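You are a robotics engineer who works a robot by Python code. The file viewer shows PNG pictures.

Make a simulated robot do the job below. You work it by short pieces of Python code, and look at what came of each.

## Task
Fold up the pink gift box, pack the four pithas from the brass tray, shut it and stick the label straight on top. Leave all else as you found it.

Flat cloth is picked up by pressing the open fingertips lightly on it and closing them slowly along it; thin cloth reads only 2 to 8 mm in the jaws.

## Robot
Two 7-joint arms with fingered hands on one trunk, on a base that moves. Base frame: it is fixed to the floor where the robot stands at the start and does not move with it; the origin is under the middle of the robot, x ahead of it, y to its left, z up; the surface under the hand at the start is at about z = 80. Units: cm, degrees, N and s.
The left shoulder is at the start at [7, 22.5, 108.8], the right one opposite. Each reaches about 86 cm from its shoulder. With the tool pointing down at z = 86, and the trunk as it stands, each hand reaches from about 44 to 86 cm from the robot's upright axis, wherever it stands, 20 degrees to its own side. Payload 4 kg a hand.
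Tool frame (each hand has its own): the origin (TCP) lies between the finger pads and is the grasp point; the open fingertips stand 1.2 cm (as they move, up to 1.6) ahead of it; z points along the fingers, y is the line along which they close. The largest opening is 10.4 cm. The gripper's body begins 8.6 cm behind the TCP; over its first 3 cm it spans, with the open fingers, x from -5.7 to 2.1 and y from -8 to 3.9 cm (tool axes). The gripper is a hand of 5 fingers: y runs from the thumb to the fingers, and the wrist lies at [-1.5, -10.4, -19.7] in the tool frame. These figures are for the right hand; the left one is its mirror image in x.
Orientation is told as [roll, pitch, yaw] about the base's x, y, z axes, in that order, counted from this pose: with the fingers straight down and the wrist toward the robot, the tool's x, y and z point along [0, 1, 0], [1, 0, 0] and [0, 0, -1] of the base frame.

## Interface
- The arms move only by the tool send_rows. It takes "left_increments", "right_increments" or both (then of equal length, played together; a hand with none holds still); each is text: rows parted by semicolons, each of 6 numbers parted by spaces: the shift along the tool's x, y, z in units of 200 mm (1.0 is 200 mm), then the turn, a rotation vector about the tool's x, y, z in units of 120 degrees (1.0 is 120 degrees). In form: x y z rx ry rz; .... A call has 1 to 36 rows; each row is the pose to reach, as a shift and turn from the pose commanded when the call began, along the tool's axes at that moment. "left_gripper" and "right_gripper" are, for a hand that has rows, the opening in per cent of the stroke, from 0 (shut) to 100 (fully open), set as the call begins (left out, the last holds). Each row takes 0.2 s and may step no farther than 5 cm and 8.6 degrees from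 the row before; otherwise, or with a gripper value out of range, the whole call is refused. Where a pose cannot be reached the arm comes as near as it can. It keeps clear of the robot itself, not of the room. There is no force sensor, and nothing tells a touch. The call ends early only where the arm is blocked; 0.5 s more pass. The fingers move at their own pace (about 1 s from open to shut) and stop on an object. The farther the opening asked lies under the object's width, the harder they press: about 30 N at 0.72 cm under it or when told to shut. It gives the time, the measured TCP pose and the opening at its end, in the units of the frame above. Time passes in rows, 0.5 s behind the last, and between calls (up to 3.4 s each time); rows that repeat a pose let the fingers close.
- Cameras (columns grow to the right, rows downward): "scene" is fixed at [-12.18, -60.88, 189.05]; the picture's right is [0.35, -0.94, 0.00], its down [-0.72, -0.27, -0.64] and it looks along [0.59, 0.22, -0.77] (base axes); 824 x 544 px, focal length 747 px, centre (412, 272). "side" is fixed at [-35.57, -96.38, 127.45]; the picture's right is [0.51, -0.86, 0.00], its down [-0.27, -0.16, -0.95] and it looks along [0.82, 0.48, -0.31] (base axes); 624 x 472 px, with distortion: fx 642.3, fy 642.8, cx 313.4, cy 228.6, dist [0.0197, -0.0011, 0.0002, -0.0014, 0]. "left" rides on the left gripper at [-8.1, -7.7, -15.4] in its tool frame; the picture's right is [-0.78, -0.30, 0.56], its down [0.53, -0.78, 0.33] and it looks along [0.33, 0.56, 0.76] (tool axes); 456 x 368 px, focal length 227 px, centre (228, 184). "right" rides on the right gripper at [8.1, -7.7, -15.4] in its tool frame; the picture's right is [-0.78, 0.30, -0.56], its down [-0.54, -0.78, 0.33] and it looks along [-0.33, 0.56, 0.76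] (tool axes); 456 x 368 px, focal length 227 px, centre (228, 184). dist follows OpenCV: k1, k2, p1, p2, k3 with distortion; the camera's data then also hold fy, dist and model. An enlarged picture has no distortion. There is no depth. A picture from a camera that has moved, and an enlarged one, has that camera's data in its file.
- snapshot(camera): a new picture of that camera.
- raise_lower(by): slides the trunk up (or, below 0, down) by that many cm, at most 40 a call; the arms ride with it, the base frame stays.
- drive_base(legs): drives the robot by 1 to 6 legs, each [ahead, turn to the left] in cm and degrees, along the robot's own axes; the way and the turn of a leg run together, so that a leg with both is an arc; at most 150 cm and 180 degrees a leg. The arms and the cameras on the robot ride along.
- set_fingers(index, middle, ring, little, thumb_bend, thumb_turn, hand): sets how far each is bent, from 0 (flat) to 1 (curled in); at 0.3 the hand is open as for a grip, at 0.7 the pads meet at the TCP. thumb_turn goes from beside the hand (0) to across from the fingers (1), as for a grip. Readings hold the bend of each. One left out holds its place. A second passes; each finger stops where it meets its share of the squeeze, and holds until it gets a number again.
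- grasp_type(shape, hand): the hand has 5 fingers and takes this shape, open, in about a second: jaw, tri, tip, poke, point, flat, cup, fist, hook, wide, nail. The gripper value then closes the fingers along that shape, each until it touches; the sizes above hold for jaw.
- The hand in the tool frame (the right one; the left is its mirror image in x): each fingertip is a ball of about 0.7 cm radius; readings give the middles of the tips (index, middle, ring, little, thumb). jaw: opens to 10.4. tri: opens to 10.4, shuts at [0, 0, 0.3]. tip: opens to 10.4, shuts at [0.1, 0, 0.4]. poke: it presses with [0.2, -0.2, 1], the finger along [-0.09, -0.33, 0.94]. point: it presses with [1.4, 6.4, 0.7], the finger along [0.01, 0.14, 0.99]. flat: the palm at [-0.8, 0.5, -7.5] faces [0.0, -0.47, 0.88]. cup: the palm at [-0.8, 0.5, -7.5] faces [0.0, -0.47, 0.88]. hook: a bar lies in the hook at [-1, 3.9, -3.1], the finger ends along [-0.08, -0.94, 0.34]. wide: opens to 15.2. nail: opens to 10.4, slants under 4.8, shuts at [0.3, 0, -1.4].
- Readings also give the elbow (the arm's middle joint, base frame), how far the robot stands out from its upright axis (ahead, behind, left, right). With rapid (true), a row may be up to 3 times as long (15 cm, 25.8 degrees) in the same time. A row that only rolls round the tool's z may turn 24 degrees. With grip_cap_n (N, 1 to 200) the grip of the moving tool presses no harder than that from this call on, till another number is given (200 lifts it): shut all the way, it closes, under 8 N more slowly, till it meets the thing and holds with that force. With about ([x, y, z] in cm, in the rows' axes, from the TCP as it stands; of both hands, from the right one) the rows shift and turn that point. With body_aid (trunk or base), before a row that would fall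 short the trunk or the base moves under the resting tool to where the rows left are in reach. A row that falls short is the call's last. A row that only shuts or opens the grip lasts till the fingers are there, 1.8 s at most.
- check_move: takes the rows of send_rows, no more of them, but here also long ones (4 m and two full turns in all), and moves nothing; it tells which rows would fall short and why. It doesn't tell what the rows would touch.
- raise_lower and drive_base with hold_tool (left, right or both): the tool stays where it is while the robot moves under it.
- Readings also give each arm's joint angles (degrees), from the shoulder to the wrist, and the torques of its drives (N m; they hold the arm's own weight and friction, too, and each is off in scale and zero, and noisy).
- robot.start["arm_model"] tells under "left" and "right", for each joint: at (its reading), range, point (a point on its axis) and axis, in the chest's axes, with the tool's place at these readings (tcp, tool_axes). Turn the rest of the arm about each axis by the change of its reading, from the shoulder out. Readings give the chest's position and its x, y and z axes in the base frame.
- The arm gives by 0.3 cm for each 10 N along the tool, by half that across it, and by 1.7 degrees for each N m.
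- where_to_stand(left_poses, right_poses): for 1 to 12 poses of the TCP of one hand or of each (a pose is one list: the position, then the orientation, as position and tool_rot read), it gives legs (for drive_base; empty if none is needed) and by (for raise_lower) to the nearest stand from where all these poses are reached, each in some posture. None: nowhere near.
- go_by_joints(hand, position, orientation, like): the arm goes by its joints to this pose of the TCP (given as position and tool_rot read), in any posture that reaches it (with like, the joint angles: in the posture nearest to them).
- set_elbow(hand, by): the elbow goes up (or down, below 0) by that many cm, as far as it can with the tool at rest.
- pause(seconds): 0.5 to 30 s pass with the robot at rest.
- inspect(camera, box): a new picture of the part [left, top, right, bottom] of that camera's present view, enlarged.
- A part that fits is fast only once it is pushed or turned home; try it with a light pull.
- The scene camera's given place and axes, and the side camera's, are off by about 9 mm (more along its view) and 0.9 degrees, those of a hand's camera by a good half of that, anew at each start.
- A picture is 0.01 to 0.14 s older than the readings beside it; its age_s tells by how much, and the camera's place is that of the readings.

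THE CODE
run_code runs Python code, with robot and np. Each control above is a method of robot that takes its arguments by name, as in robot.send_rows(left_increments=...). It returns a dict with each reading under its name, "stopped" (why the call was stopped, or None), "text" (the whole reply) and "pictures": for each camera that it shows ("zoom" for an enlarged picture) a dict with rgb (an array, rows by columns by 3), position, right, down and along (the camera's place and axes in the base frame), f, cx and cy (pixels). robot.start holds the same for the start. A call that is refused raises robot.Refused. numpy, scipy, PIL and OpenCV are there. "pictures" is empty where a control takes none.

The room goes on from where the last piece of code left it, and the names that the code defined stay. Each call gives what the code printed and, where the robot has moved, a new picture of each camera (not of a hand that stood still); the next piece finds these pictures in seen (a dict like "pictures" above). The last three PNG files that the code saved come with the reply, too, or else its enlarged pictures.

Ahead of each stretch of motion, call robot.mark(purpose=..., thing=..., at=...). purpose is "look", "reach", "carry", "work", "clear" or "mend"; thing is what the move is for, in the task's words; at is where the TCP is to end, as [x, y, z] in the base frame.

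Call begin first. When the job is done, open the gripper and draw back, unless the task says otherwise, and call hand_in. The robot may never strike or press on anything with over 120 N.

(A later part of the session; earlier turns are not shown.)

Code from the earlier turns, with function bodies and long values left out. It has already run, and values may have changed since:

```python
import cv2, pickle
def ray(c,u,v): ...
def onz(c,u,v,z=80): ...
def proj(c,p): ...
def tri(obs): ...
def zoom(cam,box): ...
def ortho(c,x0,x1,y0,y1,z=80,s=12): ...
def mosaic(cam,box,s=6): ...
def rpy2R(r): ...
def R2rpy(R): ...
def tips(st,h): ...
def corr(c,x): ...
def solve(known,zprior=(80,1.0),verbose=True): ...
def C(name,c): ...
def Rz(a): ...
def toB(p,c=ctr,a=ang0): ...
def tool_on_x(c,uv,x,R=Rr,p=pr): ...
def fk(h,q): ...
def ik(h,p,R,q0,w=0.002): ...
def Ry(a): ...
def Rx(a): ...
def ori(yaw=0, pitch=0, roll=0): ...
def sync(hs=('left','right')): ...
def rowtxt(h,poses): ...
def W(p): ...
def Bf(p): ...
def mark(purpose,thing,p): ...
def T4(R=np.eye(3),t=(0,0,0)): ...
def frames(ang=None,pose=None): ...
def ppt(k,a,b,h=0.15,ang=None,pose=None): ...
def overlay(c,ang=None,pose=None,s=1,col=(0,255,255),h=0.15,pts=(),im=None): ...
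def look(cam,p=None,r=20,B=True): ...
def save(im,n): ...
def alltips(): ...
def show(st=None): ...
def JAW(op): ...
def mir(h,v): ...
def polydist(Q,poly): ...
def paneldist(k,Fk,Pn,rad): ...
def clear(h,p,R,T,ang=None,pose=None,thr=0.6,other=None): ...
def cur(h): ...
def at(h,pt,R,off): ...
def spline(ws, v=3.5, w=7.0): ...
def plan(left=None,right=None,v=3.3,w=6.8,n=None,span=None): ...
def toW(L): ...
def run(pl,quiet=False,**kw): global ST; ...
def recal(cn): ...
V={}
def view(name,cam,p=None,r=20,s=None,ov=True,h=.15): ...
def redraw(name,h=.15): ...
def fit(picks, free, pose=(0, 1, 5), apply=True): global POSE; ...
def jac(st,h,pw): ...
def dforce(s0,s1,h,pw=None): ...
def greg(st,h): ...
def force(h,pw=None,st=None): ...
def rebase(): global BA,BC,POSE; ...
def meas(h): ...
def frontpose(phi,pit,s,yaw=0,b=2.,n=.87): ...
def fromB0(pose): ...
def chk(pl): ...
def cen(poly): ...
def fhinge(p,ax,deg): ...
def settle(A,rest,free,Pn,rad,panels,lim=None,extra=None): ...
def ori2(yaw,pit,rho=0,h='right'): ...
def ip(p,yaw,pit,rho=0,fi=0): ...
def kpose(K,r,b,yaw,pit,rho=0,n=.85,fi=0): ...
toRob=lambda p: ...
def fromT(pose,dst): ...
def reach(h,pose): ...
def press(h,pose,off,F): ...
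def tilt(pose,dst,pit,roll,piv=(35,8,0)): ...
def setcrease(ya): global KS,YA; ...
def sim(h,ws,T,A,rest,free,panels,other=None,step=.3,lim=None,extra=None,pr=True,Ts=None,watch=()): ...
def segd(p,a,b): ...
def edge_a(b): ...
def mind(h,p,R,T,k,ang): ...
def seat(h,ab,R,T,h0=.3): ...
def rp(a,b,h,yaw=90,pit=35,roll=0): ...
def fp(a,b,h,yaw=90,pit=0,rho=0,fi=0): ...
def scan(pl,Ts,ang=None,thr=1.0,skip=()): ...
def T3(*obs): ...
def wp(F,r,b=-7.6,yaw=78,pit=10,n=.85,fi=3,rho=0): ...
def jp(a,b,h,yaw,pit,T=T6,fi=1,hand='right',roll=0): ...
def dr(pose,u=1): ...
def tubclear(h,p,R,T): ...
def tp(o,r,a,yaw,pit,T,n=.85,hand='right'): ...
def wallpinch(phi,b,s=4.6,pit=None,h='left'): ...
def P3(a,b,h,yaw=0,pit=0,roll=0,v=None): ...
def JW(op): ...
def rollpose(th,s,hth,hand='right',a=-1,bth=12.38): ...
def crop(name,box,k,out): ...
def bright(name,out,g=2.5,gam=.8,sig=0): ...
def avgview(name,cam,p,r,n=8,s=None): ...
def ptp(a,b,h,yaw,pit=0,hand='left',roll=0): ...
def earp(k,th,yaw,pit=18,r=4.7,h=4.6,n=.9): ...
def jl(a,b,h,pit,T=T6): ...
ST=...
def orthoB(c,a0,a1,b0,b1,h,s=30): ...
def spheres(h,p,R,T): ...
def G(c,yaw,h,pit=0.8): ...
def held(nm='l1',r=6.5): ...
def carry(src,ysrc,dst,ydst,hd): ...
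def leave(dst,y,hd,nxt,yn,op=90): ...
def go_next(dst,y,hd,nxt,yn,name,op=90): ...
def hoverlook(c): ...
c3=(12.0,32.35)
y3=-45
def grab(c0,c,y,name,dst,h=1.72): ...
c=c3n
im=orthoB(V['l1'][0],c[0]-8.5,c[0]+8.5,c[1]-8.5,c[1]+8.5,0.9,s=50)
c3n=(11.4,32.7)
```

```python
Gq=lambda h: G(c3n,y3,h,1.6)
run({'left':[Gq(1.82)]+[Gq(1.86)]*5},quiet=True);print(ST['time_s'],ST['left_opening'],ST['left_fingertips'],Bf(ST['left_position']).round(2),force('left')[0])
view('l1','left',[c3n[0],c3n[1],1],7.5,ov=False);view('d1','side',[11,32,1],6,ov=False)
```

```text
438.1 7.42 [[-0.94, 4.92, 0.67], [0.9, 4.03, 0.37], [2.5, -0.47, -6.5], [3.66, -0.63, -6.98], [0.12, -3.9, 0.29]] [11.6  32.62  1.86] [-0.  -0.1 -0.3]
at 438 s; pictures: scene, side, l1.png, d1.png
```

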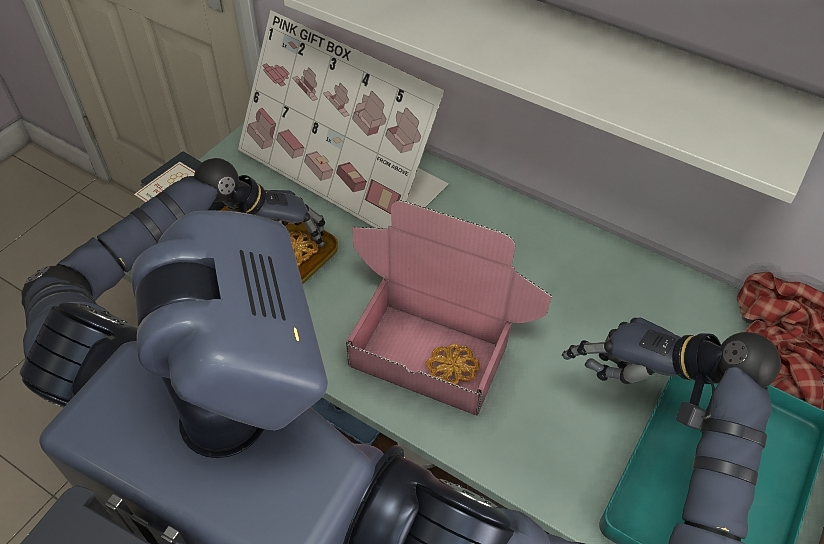

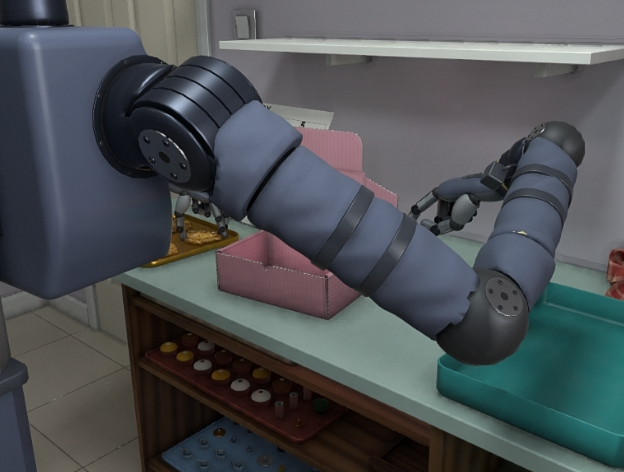

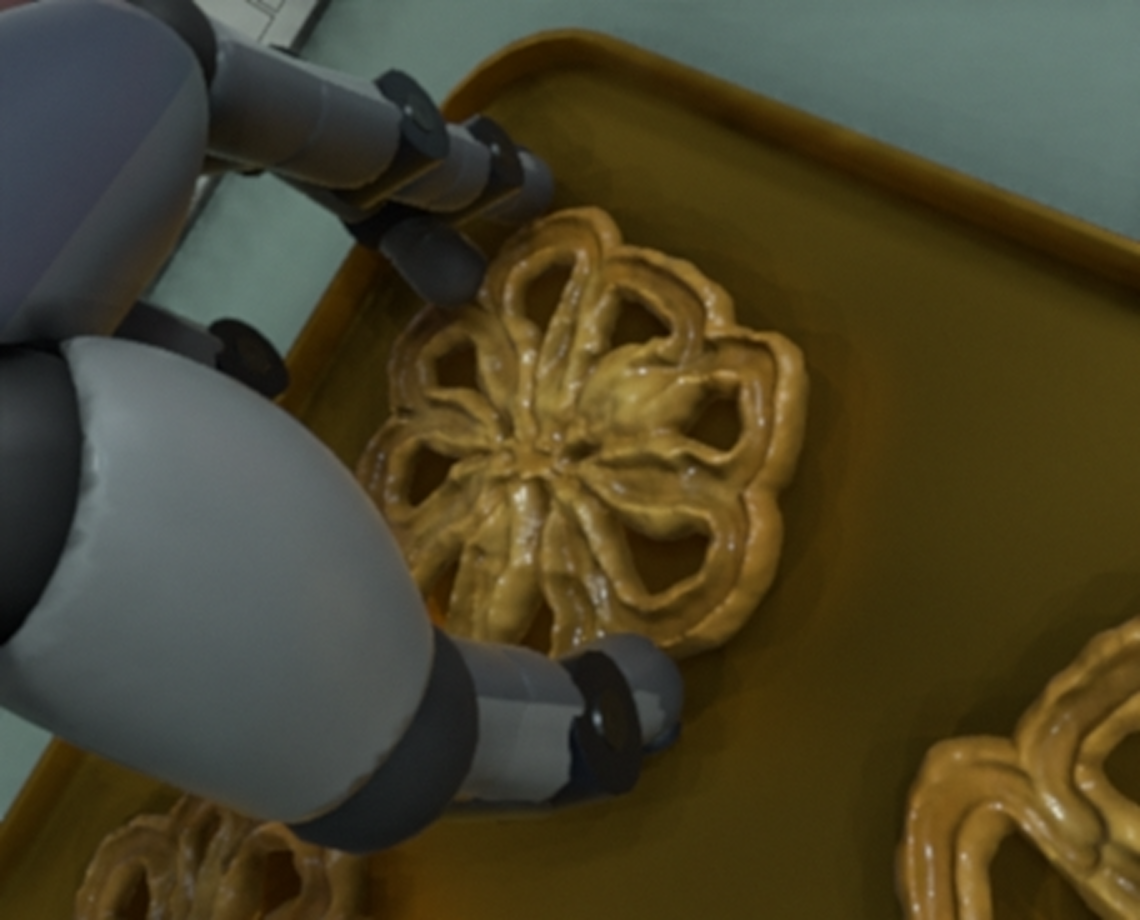

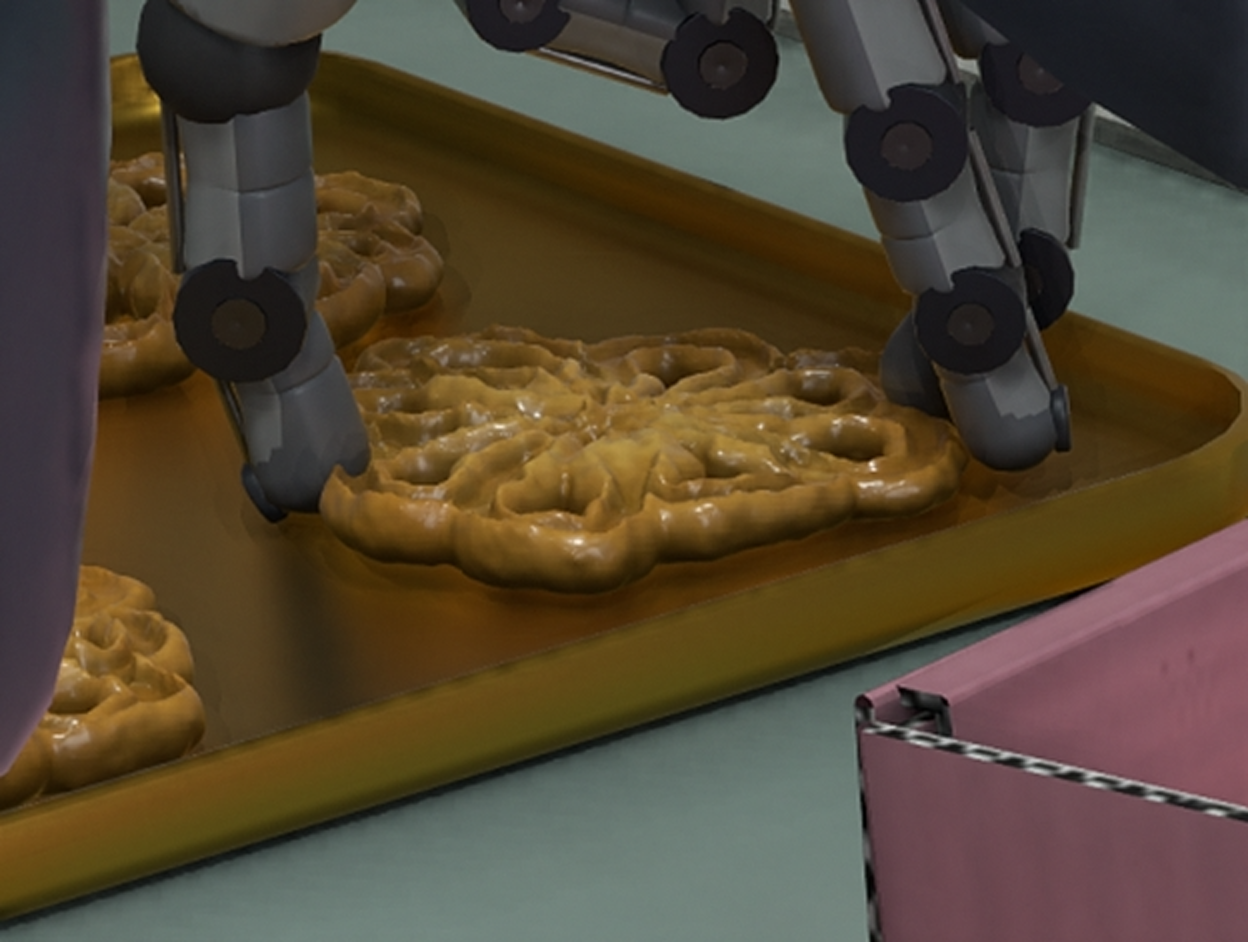

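```python
mark('carry','pitha (far right) to the gift box',[0.2,5.0,1.7])
run({'left':[Gq(2.1),Gq(2.6),Gq(3.3)]},quiet=True);print(ST['time_s'],ST['left_opening'],ST['left_fingertips'],Bf(ST['left_position']).round(2),force('left')[0])
view('l1','left',[c3n[0],c3n[1],2.5],7.5,ov=False);held();view('d1','side',[11,32,2],6,ov=False)
```

```text
439.1 7.22 [[-0.94, 4.92, 0.67], [0.9, 3.99, 0.36], [2.5, -0.34, -6.57], [3.72, -0.52, -7.01], [-0.07, -3.74, 0.3]] [11.5  32.65  3.25] [-0.9  0.3  0.9]
at 439 s; pictures: scene, left, side, l1.png, held.png, d1.png
```

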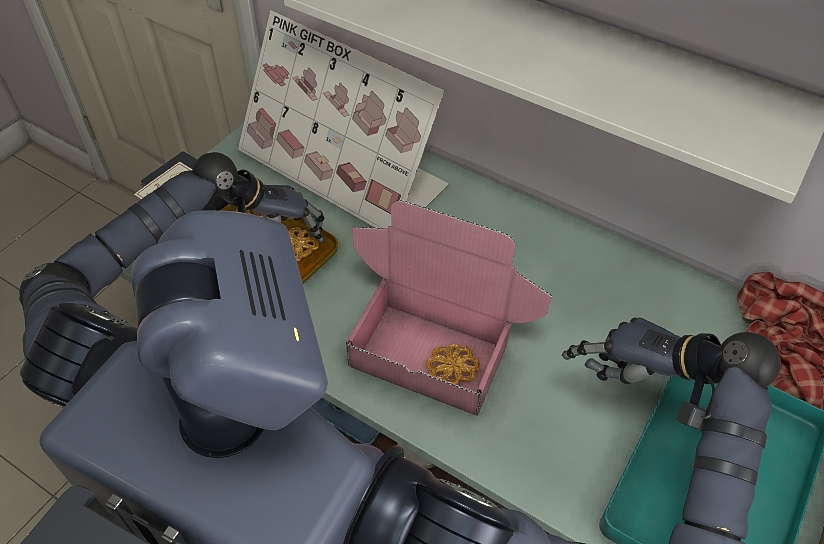

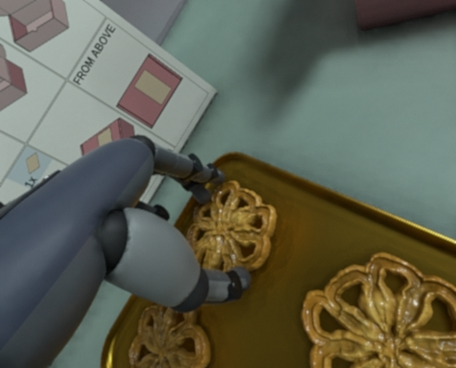

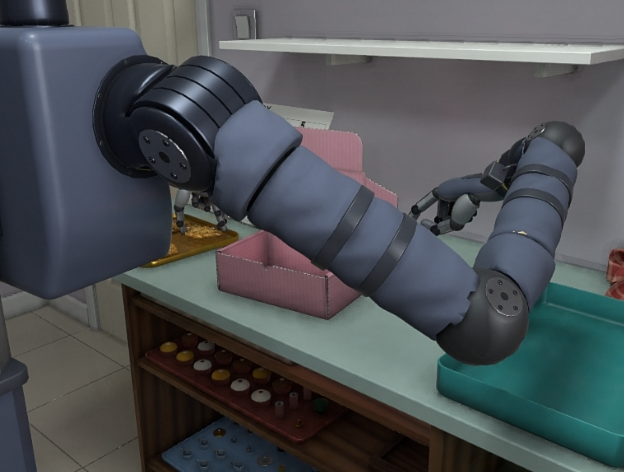

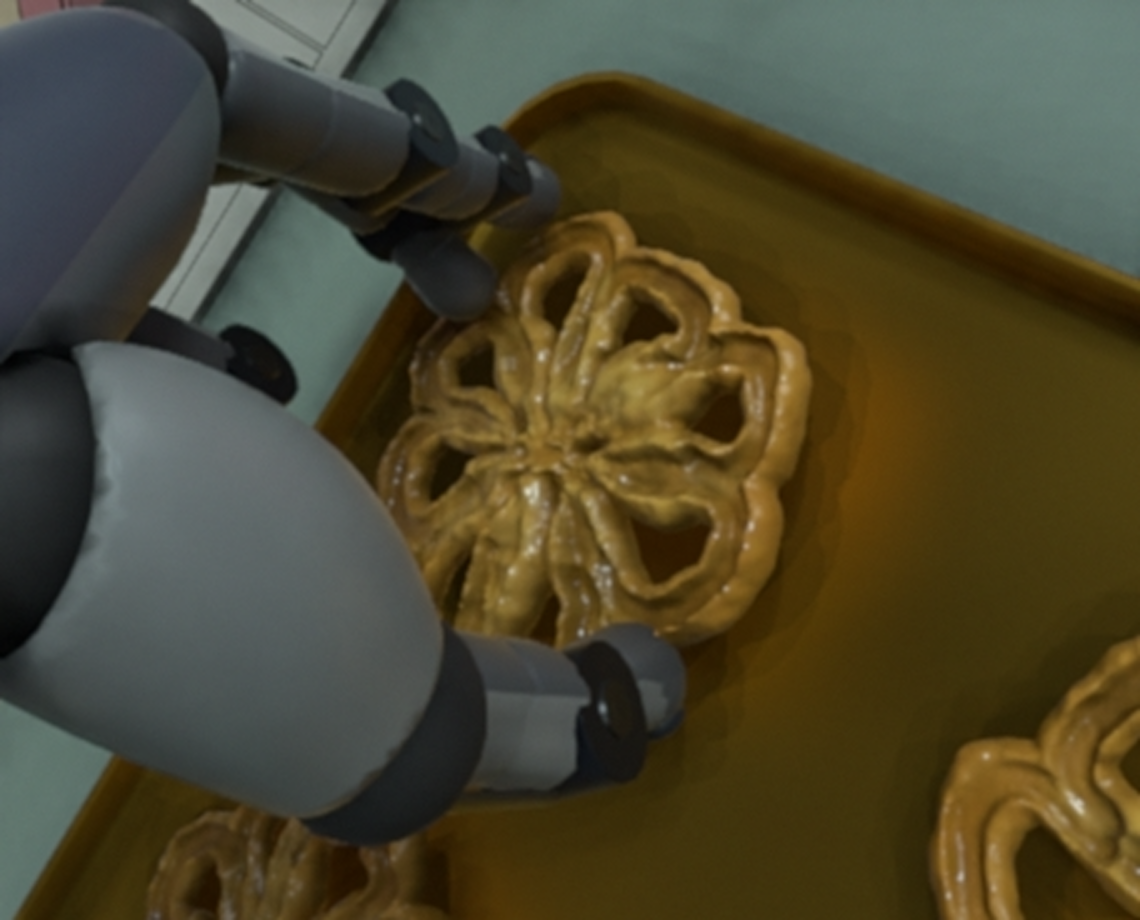

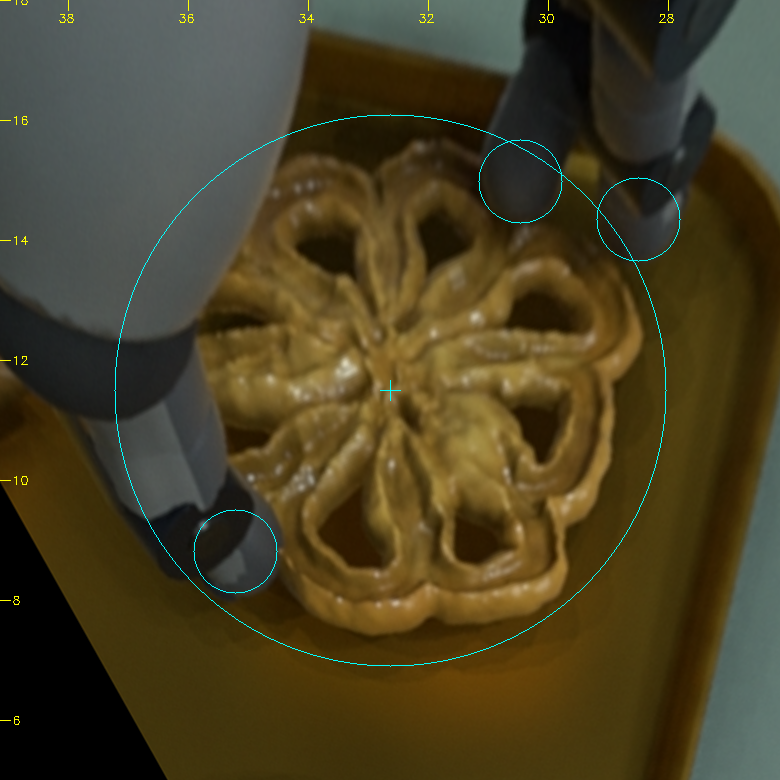

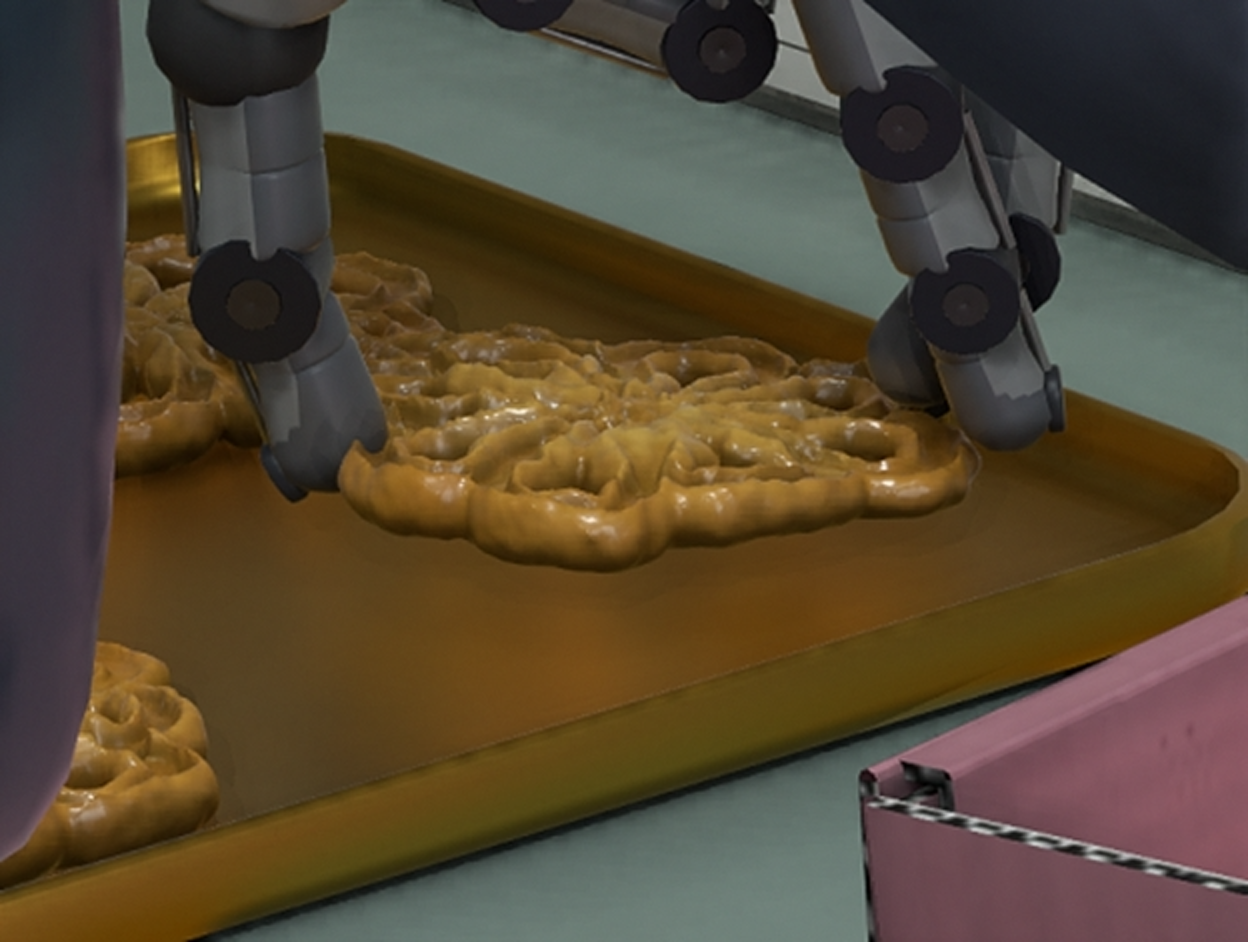

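```python
mark('mend','pitha (far right)',G(c3n,y3,1.6)[0])
run({'left':[G(c3n,y3,2.7,1.4),G(c3n,y3,2.1,1.0),G(c3n,y3,1.7,.4),G(c3n,y3,1.45,0),G(c3n,y3,1.35,0)]},quiet=True);print(ST['time_s'],ST['left_opening'],ST['left_fingertips'],Bf(ST['left_position']).round(2),R2rpy(meas('left')[1]).round(1),force('left')[0],Bf(tips(ST,'left'))[[0,1,4],2].round(2))
view('l1','left',[c3n[0],c3n[1],1],7.5,ov=False);view('d1','side',[11,32,1],6,ov=False)
```

```text
440.4 7.28 [[-0.94, 4.92, 0.67], [0.9, 3.89, 0.31], [2.5, -0.34, -6.57], [3.72, -0.52, -7.01], [-0.1, -3.77, 0.33]] [11.65 32.62  2.02] [  0.4  -1.3 -45.2] [-2.1  1.1 -9.6] [1.46 1.81 1.61]
at 440 s; pictures: scene, left, side, l1.png, d1.png
```

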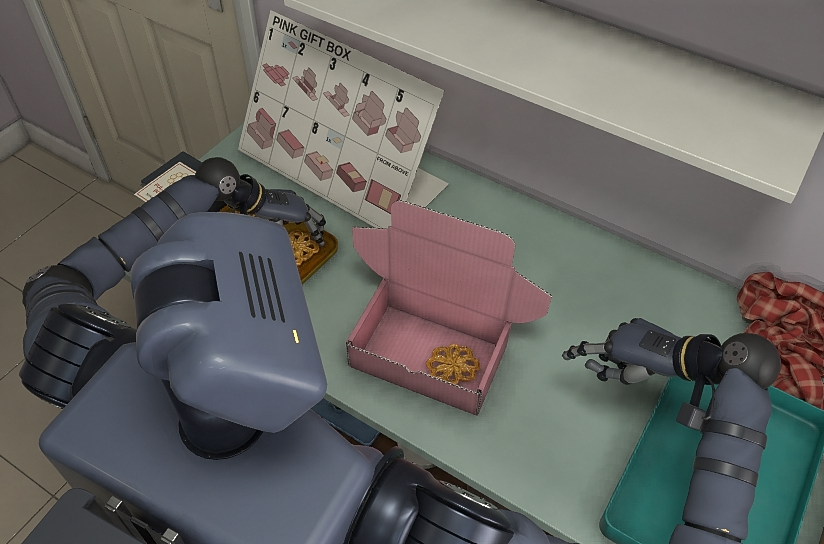

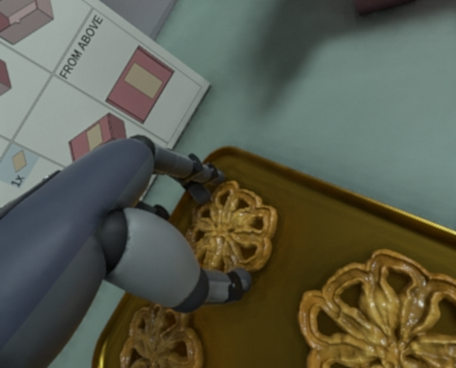

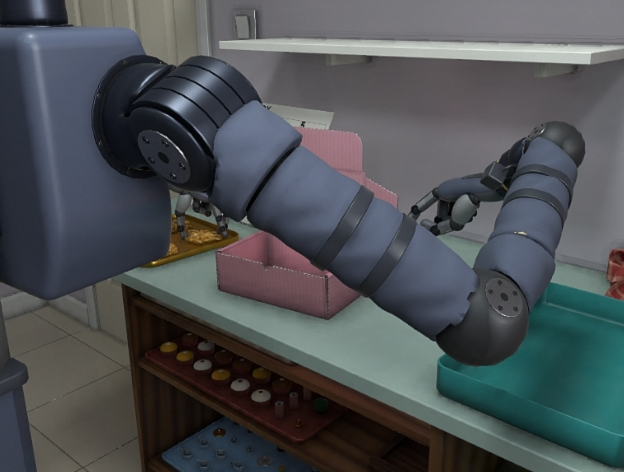

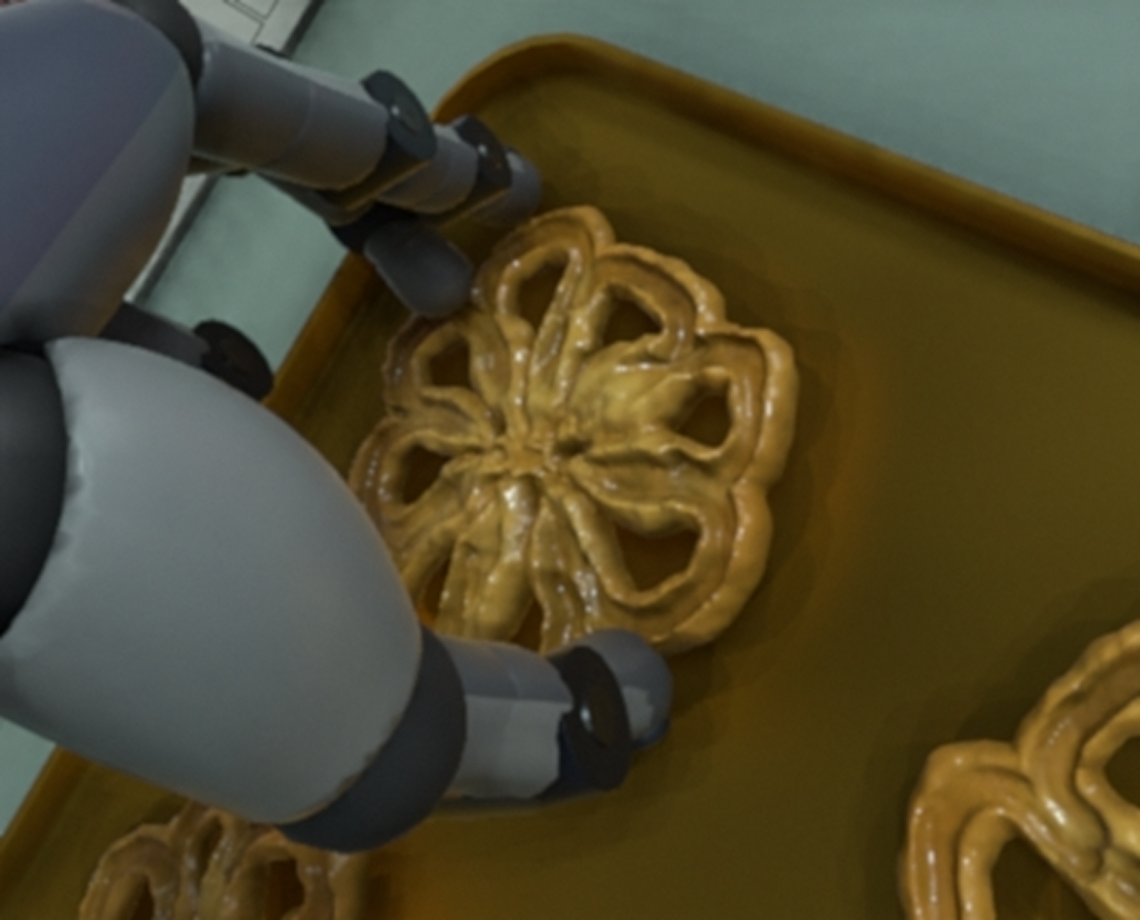

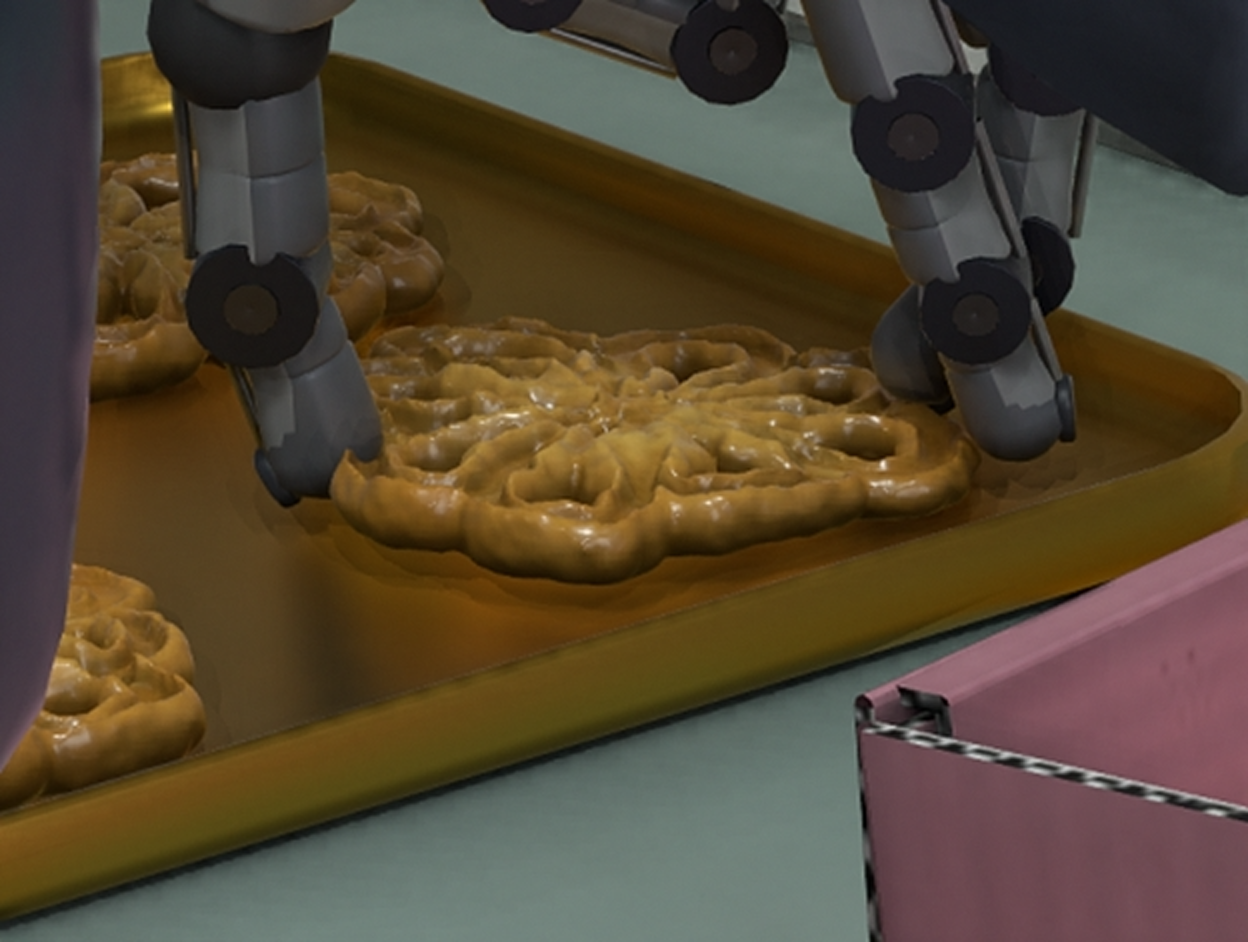

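```python
y3=-39;c3n=(11.65,32.85)
mark('mend','pitha (far right)',G(c3n,y3,1.65)[0])
run({'left':[G((11.4,32.7),-45,1.8,.6),G((11.45,32.72),-44,2.2),G((11.55,32.8),-41,2.6),G(c3n,y3,2.7)]},quiet=True,left_gripper=100);print(ST['left_opening'],ST['left_fingertips'])
hoverlook(c3n);view('d1','side',[11,32,1],6,ov=False)
```

```text
9.64 [[-0.92, 5.55, 0.4], [0.93, 5.89, 0.41], [2.54, -0.58, -5.9], [3.61, -0.85, -6.41], [-0.02, -5.96, 0.2]]
at 448 s; pictures: scene, left, side, o1.png, s1.png, d1.png
```

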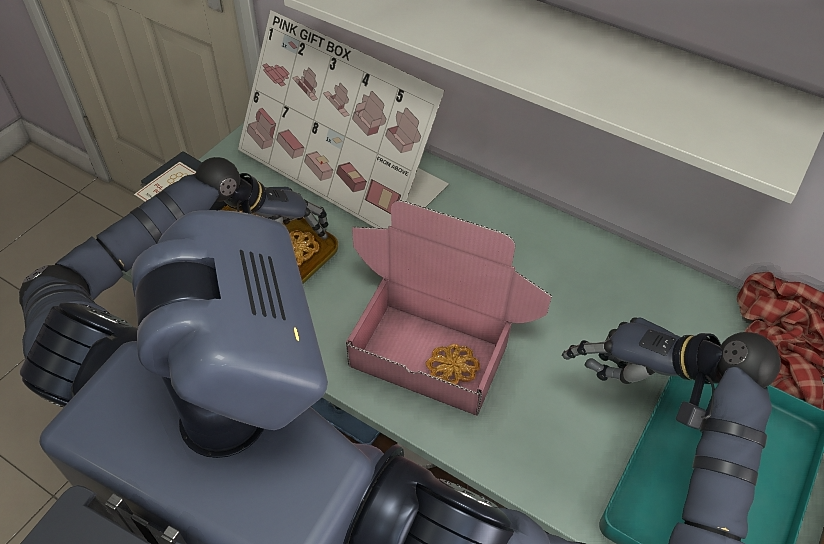

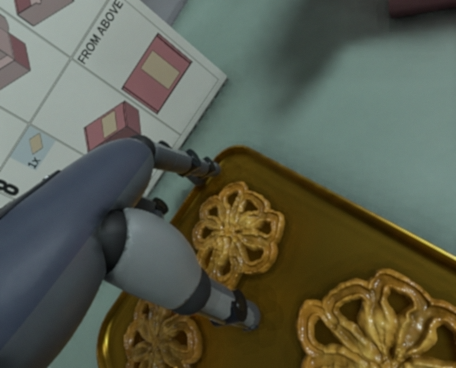

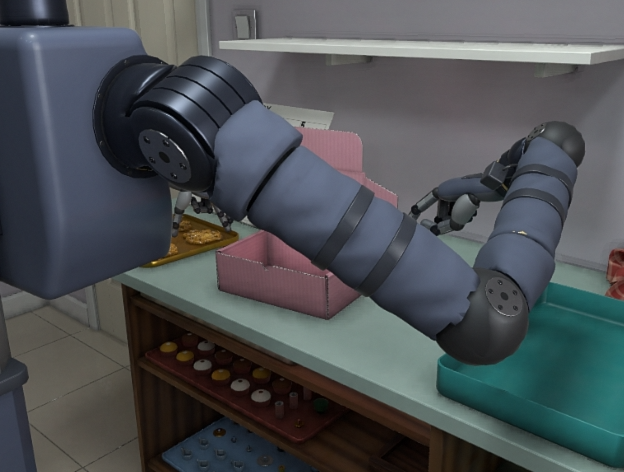

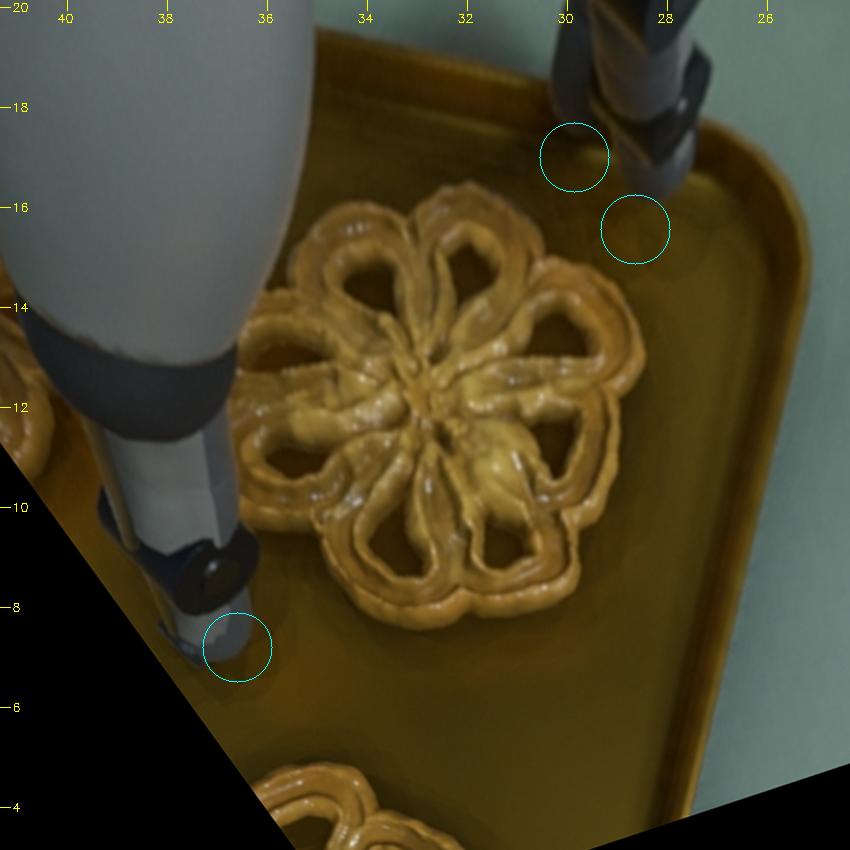

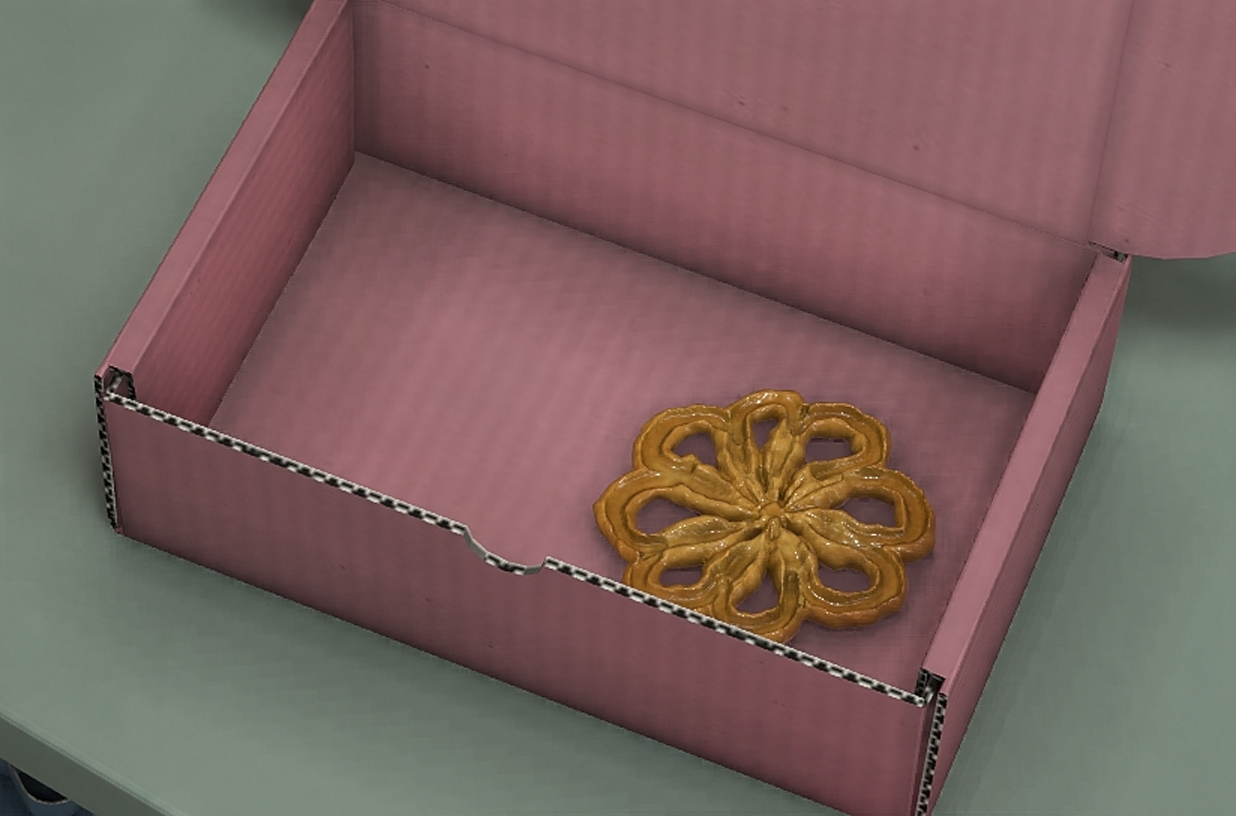

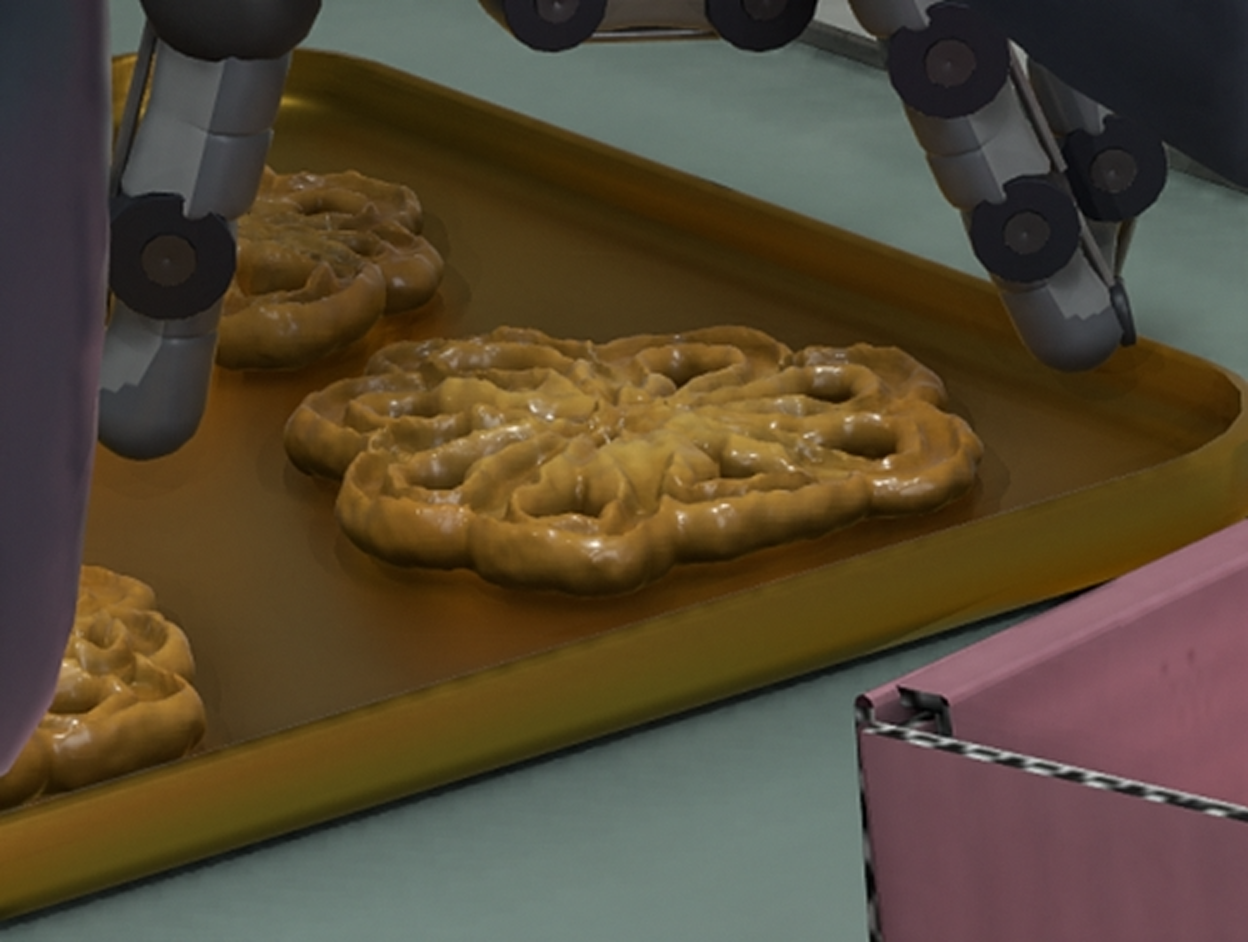

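```python
y3=-42;c3n=(12.12,32.75)
def st(): print(ST['time_s'],ST['left_opening'],[ST['left_fingertips'][i] for i in(0,1,4)],Bf(ST['left_position']).round(2),force('left')[0],Bf(tips(ST,'left'))[[0,1,4],2].round(2))
mark('mend','pitha (far right)',G(c3n,y3,1.65)[0])
run({'left':[G((11.9,32.8),-41,2.7),G(c3n,y3,2.55),G(c3n,y3,2.1),G(c3n,y3,1.7),G(c3n,y3,1.55)]},quiet=True,left_gripper=81,grip_cap_n=9);st()
view('d0','side',[11,32,1],6,ov=False)
run({'left':[G(c3n,y3,1.6)]+[G(c3n,y3,1.63)]*4},quiet=True,left_gripper=0,grip_cap_n=9);st()
view('l1','left',[c3n[0],c3n[1],1],7.5,ov=False);view('d1','side',[11,32,1],6,ov=False)
```

```text
450.6 8.8 [[-0.91, 4.85, 0.61], [0.91, 4.85, 0.42], [-0.02, -5.01, 0.35]] [12.25 32.6   1.81] [-0.3  0.  -2.6] [1.28 1.47 1.39]
452.1 7.2 [[-0.8, 4.69, 0.51], [0.88, 4.14, 0.37], [-0.05, -4.01, 0.27]] [12.19 32.7   1.68] [ 0.8 -1.1 -2.5] [1.23 1.37 1.37]
at 452 s; pictures: scene, left, side, d0.png, l1.png, d1.png
```

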